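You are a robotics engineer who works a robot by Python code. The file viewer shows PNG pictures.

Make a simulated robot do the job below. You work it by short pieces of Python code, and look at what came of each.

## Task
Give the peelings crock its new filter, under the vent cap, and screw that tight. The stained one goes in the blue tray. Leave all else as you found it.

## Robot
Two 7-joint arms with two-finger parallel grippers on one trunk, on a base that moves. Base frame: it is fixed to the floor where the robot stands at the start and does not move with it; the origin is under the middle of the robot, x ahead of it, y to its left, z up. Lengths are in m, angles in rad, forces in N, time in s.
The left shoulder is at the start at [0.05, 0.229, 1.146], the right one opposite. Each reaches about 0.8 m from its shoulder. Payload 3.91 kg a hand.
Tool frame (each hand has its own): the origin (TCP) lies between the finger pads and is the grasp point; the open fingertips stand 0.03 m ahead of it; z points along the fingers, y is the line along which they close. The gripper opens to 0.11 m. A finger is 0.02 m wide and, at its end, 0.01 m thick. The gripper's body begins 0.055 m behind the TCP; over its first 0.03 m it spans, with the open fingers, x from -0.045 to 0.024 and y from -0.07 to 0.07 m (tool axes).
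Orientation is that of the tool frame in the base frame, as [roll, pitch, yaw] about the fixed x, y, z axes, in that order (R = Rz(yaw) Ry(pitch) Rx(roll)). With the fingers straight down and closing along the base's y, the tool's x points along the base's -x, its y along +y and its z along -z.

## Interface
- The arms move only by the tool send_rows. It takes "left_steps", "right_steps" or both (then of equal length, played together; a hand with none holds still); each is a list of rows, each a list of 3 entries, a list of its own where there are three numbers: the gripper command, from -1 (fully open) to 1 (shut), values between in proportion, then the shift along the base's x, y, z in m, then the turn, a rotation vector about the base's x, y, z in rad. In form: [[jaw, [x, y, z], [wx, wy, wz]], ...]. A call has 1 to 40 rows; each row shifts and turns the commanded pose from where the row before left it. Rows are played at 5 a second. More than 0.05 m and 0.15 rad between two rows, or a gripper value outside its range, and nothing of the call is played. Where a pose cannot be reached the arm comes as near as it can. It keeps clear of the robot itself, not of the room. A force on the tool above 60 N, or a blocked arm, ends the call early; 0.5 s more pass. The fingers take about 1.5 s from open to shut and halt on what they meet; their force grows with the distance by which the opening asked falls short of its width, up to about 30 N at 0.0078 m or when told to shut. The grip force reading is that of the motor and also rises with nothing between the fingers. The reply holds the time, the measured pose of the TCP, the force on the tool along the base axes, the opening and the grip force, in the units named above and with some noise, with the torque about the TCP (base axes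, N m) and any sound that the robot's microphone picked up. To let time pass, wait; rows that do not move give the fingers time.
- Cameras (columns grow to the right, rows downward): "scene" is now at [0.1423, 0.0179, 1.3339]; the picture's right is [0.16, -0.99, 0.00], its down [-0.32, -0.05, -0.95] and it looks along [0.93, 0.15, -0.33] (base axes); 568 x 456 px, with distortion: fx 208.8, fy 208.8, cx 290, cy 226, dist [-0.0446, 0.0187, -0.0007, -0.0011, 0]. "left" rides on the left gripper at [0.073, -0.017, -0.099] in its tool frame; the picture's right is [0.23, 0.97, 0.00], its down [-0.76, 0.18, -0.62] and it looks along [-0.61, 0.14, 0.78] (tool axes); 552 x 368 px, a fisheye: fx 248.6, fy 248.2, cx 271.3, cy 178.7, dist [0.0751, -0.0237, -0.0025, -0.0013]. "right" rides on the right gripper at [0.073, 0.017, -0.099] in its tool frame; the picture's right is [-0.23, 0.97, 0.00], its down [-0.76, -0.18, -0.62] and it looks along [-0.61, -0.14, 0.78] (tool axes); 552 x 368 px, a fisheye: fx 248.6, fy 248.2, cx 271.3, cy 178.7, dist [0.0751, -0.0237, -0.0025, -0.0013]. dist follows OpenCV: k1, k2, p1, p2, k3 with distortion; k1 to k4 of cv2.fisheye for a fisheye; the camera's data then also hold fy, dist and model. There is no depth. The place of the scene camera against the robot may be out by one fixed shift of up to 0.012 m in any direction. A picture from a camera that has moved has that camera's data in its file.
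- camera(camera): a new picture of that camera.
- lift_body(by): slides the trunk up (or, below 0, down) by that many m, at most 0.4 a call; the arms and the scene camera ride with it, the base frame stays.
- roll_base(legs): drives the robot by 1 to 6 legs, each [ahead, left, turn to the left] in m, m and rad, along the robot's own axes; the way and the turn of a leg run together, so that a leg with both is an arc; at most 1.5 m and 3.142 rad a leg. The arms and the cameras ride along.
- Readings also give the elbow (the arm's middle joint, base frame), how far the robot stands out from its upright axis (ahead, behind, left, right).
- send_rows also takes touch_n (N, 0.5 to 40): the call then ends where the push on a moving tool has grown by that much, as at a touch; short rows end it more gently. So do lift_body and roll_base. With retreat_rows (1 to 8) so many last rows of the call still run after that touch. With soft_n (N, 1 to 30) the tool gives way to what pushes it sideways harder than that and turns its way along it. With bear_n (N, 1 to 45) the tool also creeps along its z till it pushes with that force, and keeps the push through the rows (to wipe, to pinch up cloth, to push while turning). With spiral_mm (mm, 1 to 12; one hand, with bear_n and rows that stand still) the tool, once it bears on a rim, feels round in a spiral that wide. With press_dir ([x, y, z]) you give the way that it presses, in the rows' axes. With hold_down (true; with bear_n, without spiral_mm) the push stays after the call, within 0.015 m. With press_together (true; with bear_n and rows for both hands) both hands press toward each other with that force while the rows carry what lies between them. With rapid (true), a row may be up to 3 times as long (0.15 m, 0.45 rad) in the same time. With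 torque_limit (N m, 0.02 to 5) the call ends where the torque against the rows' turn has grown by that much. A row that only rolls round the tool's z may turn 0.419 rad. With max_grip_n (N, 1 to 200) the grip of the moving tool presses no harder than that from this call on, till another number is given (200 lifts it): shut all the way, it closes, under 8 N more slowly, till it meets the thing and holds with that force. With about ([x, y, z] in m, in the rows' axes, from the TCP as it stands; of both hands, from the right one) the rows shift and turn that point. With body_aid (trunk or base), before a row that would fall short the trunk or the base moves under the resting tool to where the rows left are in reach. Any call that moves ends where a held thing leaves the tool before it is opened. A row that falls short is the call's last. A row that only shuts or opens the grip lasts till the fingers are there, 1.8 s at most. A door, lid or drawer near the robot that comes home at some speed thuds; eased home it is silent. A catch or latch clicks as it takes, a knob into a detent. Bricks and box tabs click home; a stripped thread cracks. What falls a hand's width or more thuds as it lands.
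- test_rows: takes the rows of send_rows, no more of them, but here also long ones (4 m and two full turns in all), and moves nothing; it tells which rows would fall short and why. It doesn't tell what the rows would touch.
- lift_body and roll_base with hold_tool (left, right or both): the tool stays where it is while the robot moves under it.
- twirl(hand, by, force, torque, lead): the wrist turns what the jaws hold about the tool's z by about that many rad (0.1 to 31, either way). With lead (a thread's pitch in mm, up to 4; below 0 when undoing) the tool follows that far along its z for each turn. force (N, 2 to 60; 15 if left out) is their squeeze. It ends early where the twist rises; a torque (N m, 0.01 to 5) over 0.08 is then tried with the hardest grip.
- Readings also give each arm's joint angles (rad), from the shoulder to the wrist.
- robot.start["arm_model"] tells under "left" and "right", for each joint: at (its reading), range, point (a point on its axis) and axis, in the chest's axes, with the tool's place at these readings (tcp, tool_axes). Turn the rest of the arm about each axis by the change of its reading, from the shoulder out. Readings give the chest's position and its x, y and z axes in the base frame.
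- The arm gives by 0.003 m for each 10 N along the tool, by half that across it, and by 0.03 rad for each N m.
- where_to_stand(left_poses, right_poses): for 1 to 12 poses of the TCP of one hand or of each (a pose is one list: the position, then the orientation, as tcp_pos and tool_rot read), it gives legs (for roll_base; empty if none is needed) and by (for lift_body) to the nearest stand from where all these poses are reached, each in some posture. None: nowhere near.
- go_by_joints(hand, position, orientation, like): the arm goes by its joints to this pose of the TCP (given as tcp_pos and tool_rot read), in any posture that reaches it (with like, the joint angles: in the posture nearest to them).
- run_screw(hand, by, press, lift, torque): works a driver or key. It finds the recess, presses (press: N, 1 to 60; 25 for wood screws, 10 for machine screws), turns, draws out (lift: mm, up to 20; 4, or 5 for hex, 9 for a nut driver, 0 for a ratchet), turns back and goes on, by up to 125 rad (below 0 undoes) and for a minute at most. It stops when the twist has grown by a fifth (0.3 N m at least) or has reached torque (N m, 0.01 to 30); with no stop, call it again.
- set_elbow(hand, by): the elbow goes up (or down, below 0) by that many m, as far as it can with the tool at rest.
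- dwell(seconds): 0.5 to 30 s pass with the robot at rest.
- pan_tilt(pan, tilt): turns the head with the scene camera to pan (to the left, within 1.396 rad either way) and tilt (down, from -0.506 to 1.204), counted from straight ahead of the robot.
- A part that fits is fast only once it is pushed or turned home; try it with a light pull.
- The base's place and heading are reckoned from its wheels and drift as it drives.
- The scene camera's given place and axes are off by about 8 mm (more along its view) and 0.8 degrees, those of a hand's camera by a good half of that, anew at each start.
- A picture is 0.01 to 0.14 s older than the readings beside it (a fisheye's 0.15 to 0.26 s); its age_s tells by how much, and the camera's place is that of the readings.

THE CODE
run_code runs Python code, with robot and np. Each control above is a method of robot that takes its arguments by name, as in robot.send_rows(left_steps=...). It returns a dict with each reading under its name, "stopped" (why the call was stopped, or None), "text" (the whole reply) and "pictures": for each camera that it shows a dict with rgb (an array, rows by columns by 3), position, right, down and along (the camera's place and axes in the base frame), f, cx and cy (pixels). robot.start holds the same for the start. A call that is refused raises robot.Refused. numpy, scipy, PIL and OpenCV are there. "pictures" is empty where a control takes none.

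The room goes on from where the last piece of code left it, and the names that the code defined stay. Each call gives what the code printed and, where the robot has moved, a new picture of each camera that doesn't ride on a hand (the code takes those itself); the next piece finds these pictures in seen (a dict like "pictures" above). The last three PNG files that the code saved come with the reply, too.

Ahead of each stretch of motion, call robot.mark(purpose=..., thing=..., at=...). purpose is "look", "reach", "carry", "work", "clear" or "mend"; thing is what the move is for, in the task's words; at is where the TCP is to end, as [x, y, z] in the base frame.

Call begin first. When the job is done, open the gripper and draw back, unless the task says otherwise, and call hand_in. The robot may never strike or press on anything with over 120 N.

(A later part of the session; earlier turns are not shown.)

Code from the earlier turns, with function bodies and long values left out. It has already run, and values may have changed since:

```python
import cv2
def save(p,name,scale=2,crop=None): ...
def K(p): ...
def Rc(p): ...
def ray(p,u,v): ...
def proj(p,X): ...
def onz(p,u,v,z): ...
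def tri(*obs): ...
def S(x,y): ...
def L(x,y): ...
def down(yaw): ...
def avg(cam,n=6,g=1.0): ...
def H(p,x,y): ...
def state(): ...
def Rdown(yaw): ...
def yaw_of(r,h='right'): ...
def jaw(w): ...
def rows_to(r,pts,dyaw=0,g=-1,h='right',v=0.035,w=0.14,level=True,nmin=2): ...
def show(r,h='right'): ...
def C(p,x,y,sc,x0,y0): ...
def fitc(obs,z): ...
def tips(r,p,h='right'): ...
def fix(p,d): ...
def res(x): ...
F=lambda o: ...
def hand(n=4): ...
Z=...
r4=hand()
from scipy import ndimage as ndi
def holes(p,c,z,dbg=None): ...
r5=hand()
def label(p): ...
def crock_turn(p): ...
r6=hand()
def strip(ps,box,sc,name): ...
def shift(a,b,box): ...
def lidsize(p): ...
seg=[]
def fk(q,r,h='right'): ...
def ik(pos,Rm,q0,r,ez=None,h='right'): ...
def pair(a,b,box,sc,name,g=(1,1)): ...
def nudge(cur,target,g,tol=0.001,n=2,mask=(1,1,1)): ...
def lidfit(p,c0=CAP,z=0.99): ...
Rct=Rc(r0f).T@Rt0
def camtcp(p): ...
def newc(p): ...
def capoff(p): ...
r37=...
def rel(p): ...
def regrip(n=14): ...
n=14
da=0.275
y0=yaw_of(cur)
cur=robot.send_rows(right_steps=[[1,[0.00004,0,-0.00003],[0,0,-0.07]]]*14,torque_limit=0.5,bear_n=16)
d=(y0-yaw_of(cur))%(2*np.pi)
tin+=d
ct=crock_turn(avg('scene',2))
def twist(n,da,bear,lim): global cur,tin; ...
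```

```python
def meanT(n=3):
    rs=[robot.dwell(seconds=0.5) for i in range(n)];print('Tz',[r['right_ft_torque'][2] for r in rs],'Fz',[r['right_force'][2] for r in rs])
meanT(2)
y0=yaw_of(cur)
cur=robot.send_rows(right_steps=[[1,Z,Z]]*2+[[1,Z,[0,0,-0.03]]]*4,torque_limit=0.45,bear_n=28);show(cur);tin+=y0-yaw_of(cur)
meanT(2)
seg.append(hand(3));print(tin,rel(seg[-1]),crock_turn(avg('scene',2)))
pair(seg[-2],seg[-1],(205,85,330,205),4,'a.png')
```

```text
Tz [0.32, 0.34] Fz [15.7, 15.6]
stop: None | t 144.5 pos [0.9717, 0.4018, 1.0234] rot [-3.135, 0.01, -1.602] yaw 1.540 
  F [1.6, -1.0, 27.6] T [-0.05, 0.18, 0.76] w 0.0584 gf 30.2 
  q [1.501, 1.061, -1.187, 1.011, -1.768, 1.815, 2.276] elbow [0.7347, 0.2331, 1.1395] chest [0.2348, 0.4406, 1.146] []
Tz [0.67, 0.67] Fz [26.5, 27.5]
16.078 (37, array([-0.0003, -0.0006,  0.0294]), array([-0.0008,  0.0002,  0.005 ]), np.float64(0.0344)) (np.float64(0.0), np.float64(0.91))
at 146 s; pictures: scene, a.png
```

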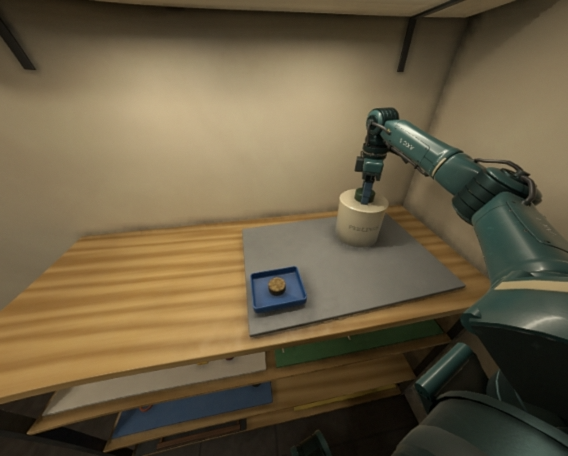

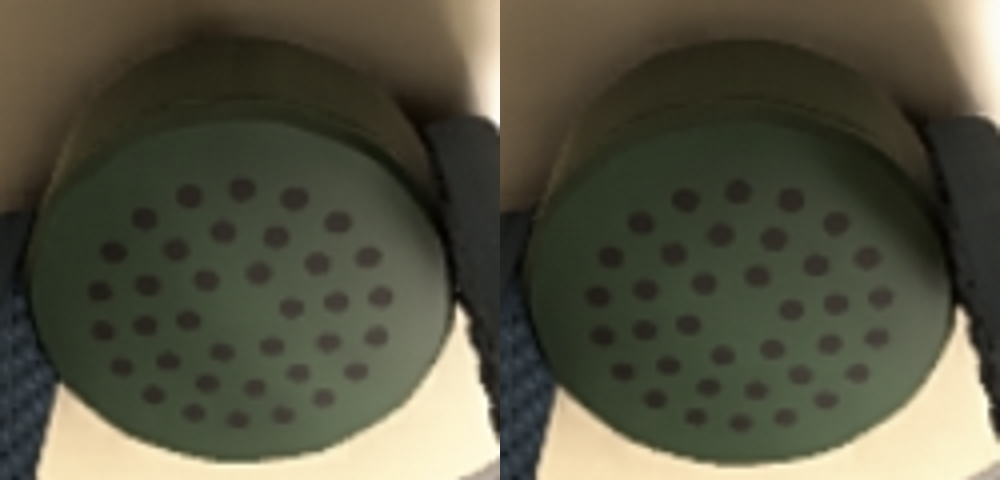

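```python
cur=robot.send_rows(right_steps=[[1,[0,0,0.0033],[0,0,0.008]]]*2+[[1,Z,Z]]*2);show(cur)
if cur['right_force'][2]>6:
    cur=robot.send_rows(right_steps=[[1,[0,0,(cur['right_force'][2]-3)*0.00025],Z]]+[[1,Z,Z]]*2);show(cur)
g=jaw(0.068)
cur=robot.send_rows(right_steps=[[g,Z,Z],[g,[0,0,0.0045],Z],[g,Z,Z],[1,Z,Z],[1,Z,Z]]);show(cur)
seg.append(hand(3));print(rel(seg[-1]))
y0=yaw_of(cur)
cur=robot.send_rows(right_steps=[[1,Z,Z]]*4+[[1,Z,[0,0,-0.025]]]*3,torque_limit=0.6,bear_n=26);show(cur);tin+=y0-yaw_of(cur)
meanT(1)
seg.append(hand(3));print(tin,rel(seg[-1]),crock_turn(avg('scene',2)))
pair(r4,seg[-1],(145,0,395,230),2,'a.png')
```

```text
stop: None | t 146.4 pos [0.9708, 0.4014, 1.0234] rot [-3.138, 0.01, -1.608] yaw 1.534 
  F [1.7, 0.9, 15.4] T [-0.15, 0.02, 0.11] w 0.0584 gf 30.2 
  q [1.501, 1.063, -1.185, 1.014, -1.768, 1.819, 2.283] elbow [0.7347, 0.2331, 1.1395] chest [0.2348, 0.4411, 1.1446] []
stop: None | t 147.1 pos [0.9708, 0.4014, 1.0234] rot [-3.138, 0.012, -1.608] yaw 1.534 
  F [1.6, 1.2, 11.6] T [-0.1, -0.04, 0.13] w 0.0584 gf 30.2 
  q [1.501, 1.063, -1.185, 1.016, -1.768, 1.819, 2.285] elbow [0.7318, 0.2325, 1.139] chest [0.2351, 0.4411, 1.1446] []
stop: None | t 149.8 pos [0.9712, 0.4018, 1.0233] rot [-3.14, 0.0, -1.614] yaw 1.528 
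  F [-2.1, 0.3, 4.7] T [0.02, -0.02, 0.02] w 0.0584 gf 29.3 
  q [1.506, 1.056, -1.189, 1.009, -1.777, 1.826, 2.292] elbow [0.733, 0.2326, 1.1411] chest [0.2373, 0.4412, 1.1445] []
(37, array([-0.0005, -0.0007,  0.0293]), array([-0.0006,  0.0002,  0.0049]), np.float64(0.0342))
stop: stopped in row 7 (right hand): the torque grew by the amount asked; the commanded pose is now the measured one | t 151.8 pos [0.9717, 0.4021, 1.0241] rot [-3.14, 0.002, -1.638] yaw 1.504 
  F [1.6, 0.8, 4.6] T [-0.08, 0.02, 0.04] w 0.0589 gf 29.6 
  q [1.504, 1.054, -1.183, 1.004, -1.78, 1.827, 2.311] elbow [0.733, 0.2326, 1.1411] chest [0.2374, 0.4413, 1.1441] []
Tz [0.03] Fz [5.2]
16.102 (37, array([-0.0005, -0.0006,  0.0292]), array([-0.0006,  0.0001,  0.0049]), np.float64(0.0341)) (np.float64(0.0), np.float64(0.98))
at 152 s; pictures: scene, a.png
```

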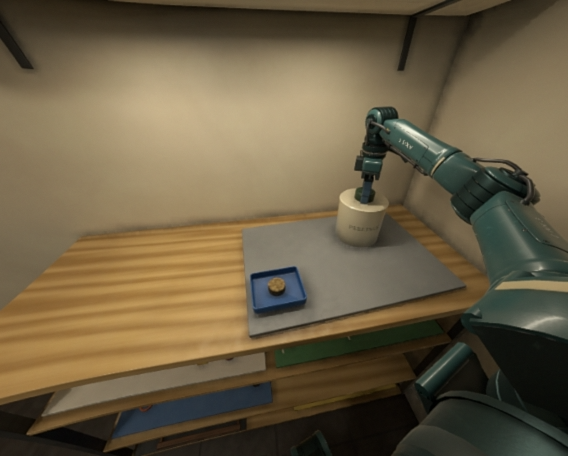

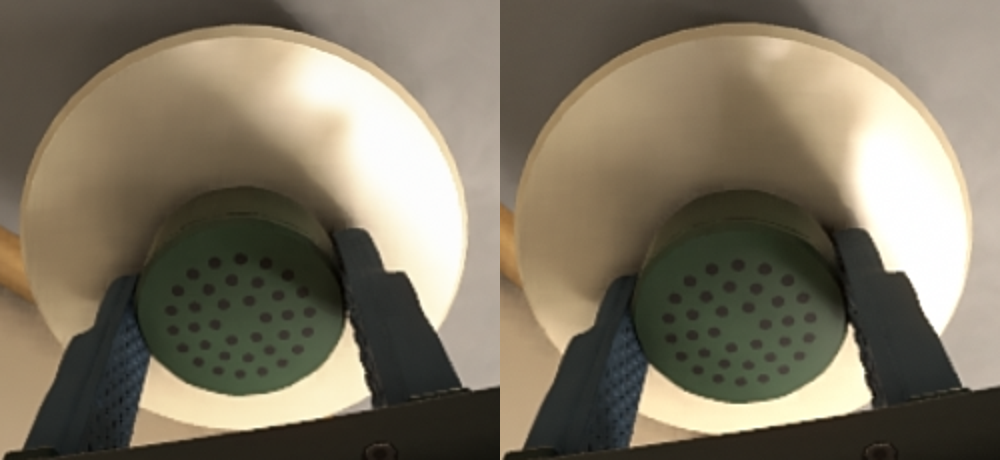

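```python
def holes2(p):
    tc=camtcp(p);Rt=Rc(p)@Rct;n=241;s=0.00025;gg=(np.arange(n)-n//2)*s
    Xg,Yg=np.meshgrid(gg,gg);Pl=np.c_[Xg.ravel()-0.003,Yg.ravel()-0.0007,np.full(n*n,0.009)]
    uv=proj(p,tc+Pl@Rt.T).reshape(n,n,2).astype(np.float32)
    G=cv2.remap(p['rgb'].astype(np.float32),uv[...,0],uv[...,1],cv2.INTER_CUBIC)[...,1].astype(float)
    d=ndi.gaussian_filter(G,2)/ndi.gaussian_filter(G,9);lb,k=ndi.label((d<0.93)&(np.hypot(Xg,Yg)<0.0255))
    Q=np.array([[(x-n//2)*s-0.003,(y-n//2)*s-0.0007] for y,x in [ndi.center_of_mass(1-d,lb,i) for i in range(1,k+1) if 15<(lb==i).sum()<250]])
    while len(Q)>36: Q=np.delete(Q,np.argmax(np.linalg.norm(Q-Q.mean(0),axis=1)),0)
    cc=Q.mean(0);o=Rt.T@(p['position']-tc);cp=o+(np.r_[cc,0.009]-o)*0.01497/np.linalg.norm(Q-cc,axis=1).mean()
    lf=lidfit(p);ld=Rt.T@(p['position']+(np.r_[lf[:2],0.99]-p['position'])*0.073/lf[2]-tc)
    return len(Q),(cp*1000).round(2),(ld*1000).round(2),round((ld-cp)[2]*1000,2)
for n,p in [('start',r4),('0.3',r5),('5.3',r6),('seated',r37)]+[(i,seg[i]) for i in range(-9,0)]: print(n,*holes2(p))
```

```text
start 36 [-2.33 -0.65 10.36] [-1.65 -0.53 38.07] 27.71
0.3 36 [-2.46 -0.69 10.53] [-1.64 -0.53 38.4 ] 27.86
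5.3 36 [-2.46 -0.7  10.53] [-1.6  -0.57 40.61] 30.08
seated 36 [-1.88 -0.71 11.62] [-0.74 -0.52 46.61] 34.99
-9 36 [-2.46 -0.64 10.44] [-1.58 -0.67 41.71] 31.27
-8 36 [-2.55 -0.67 10.6 ] [-1.48 -0.64 40.46] 29.86
-7 36 [-2.51 -0.68  8.05] [-1.24 -0.55 37.73] 29.68
-6 36 [-2.31 -0.65  7.81] [-1.39 -0.69 36.14] 28.33
-5 36 [-2.36 -0.71  7.78] [-1.34 -0.49 35.35] 27.57
-4 36 [-2.61 -0.76  7.96] [-1.11 -0.54 35.39] 27.43
-3 36 [-2.55 -0.8   7.19] [-1.03 -0.46 34.37] 27.18
-2 36 [-1.99 -0.67  6.57] [-1.09 -0.49 34.19] 27.62
-1 36 [-2.08 -0.71  6.64] [-1.08 -0.46 34.12] 27.48
at 152 s; pictures: none, as the robot has not moved
```

```python
robot.mark(purpose="clear",thing="vent cap",at=[0.88,0.43,1.13])
g=jaw(0.072)
cur=robot.send_rows(right_steps=[[1,[0,0,0.002],Z],[g,Z,Z],[-1,[0,0,0.008],Z],[-1,[0,0,0.018],Z],[-1,[0,0,0.025],Z],[-1,[-0.01,0.003,0.025],Z],[-1,[-0.025,0.008,0.017],Z],[-1,[-0.028,0.009,0.008],Z],[-1,[-0.02,0.006,0.003],Z],[-1,[-0.009,0.002,0],Z],[-1,Z,Z],[-1,Z,Z]]);show(cur)
cur=robot.dwell(seconds=1.0)
r40=hand();save(r40,'b.png')
s40=avg('scene',6);save(s40,'a.png',5,(235,165,470,340));print(crock_turn(s40))
lf=lidfit(r40);print(lf,holes(r40,lf[:2],1.0178))
```

```text
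stop: None | t 155.0 pos [0.8795, 0.4299, 1.1285] rot [-3.14, 0.002, -1.638] yaw 1.504 
  F [-0.8, -0.4, 0.9] T [-0.02, -0.03, 0.02] w 0.11 gf 0.0 
  q [1.85, 1.131, -1.395, 1.381, -1.531, 2.011, 2.665] elbow [0.7229, 0.2066, 1.1907] chest [0.2377, 0.4402, 1.1436] []
(np.float64(0.0), np.float64(0.93))
[0.9718 0.4045 0.0735] (36, array([0.9725, 0.4049]), np.float64(0.01501), np.float64(-0.111))
at 156 s; pictures: scene, b.png, a.png
```

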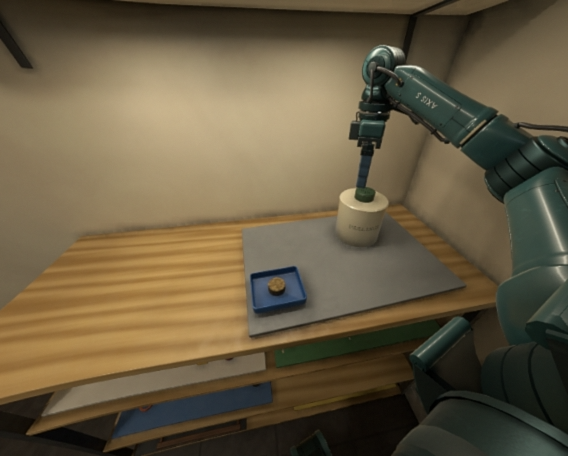

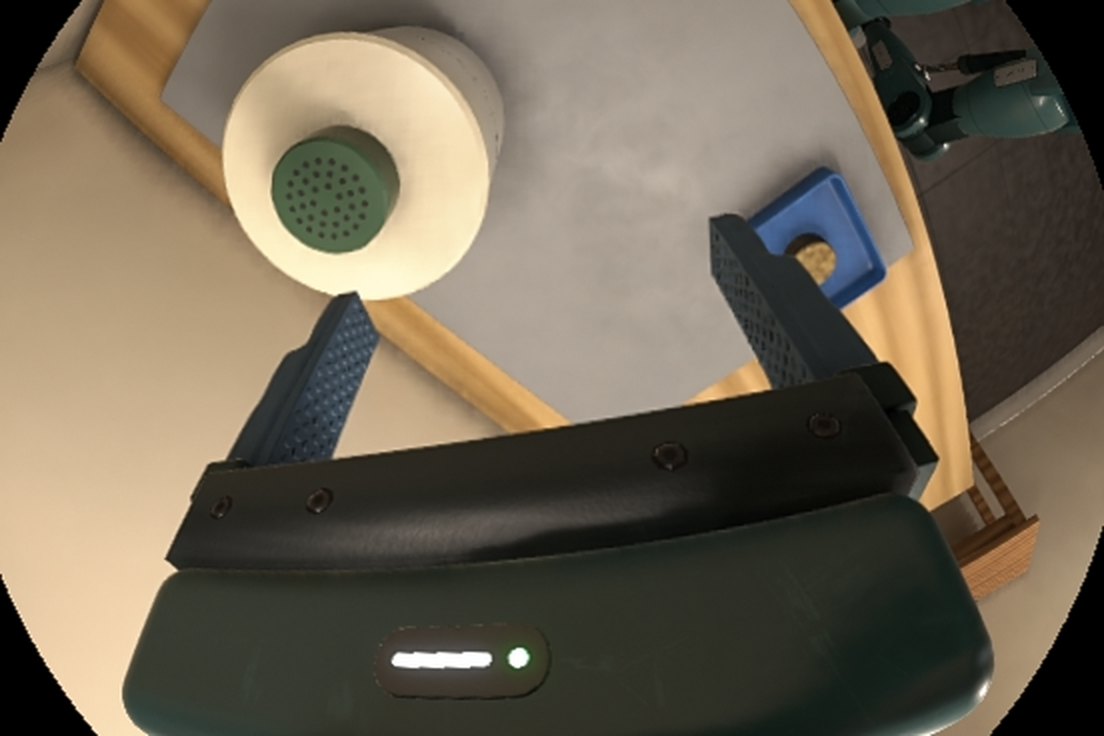

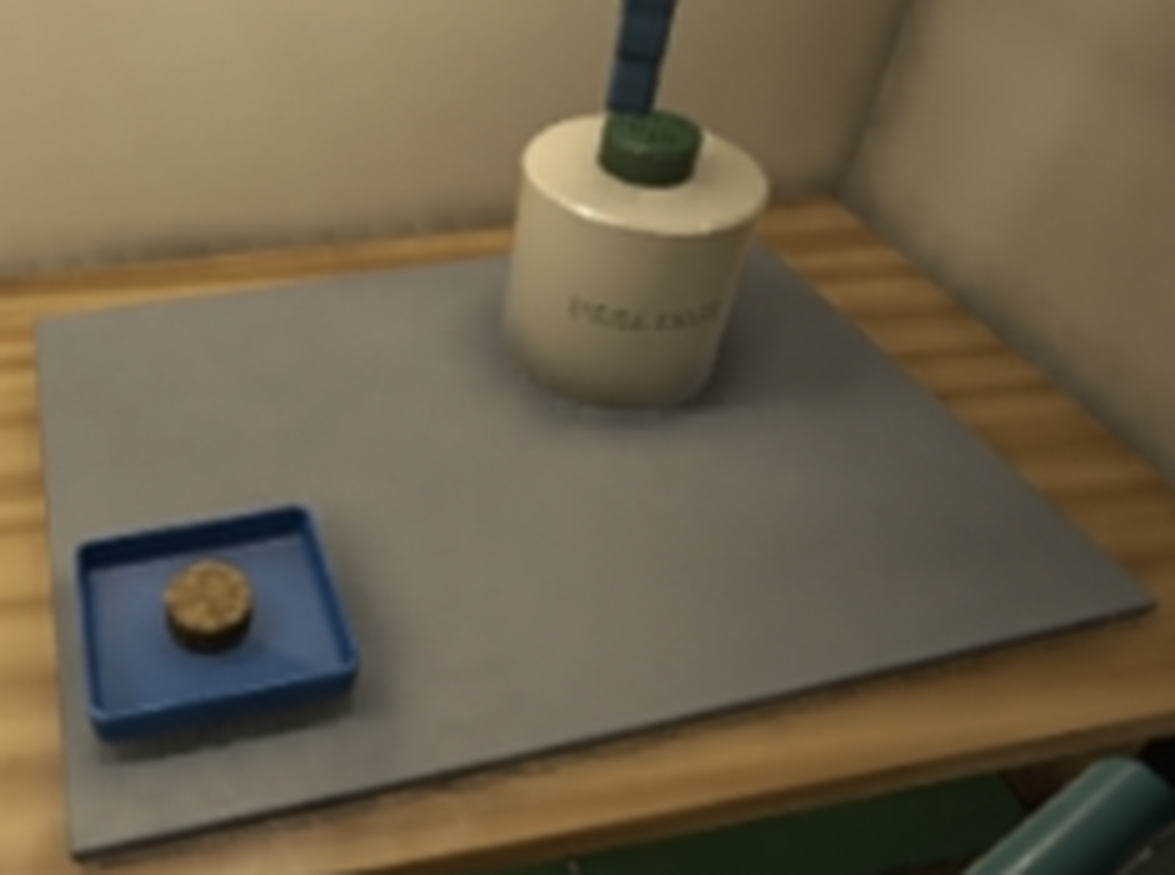

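Request:
hand_in()

```text
Handed in.
```

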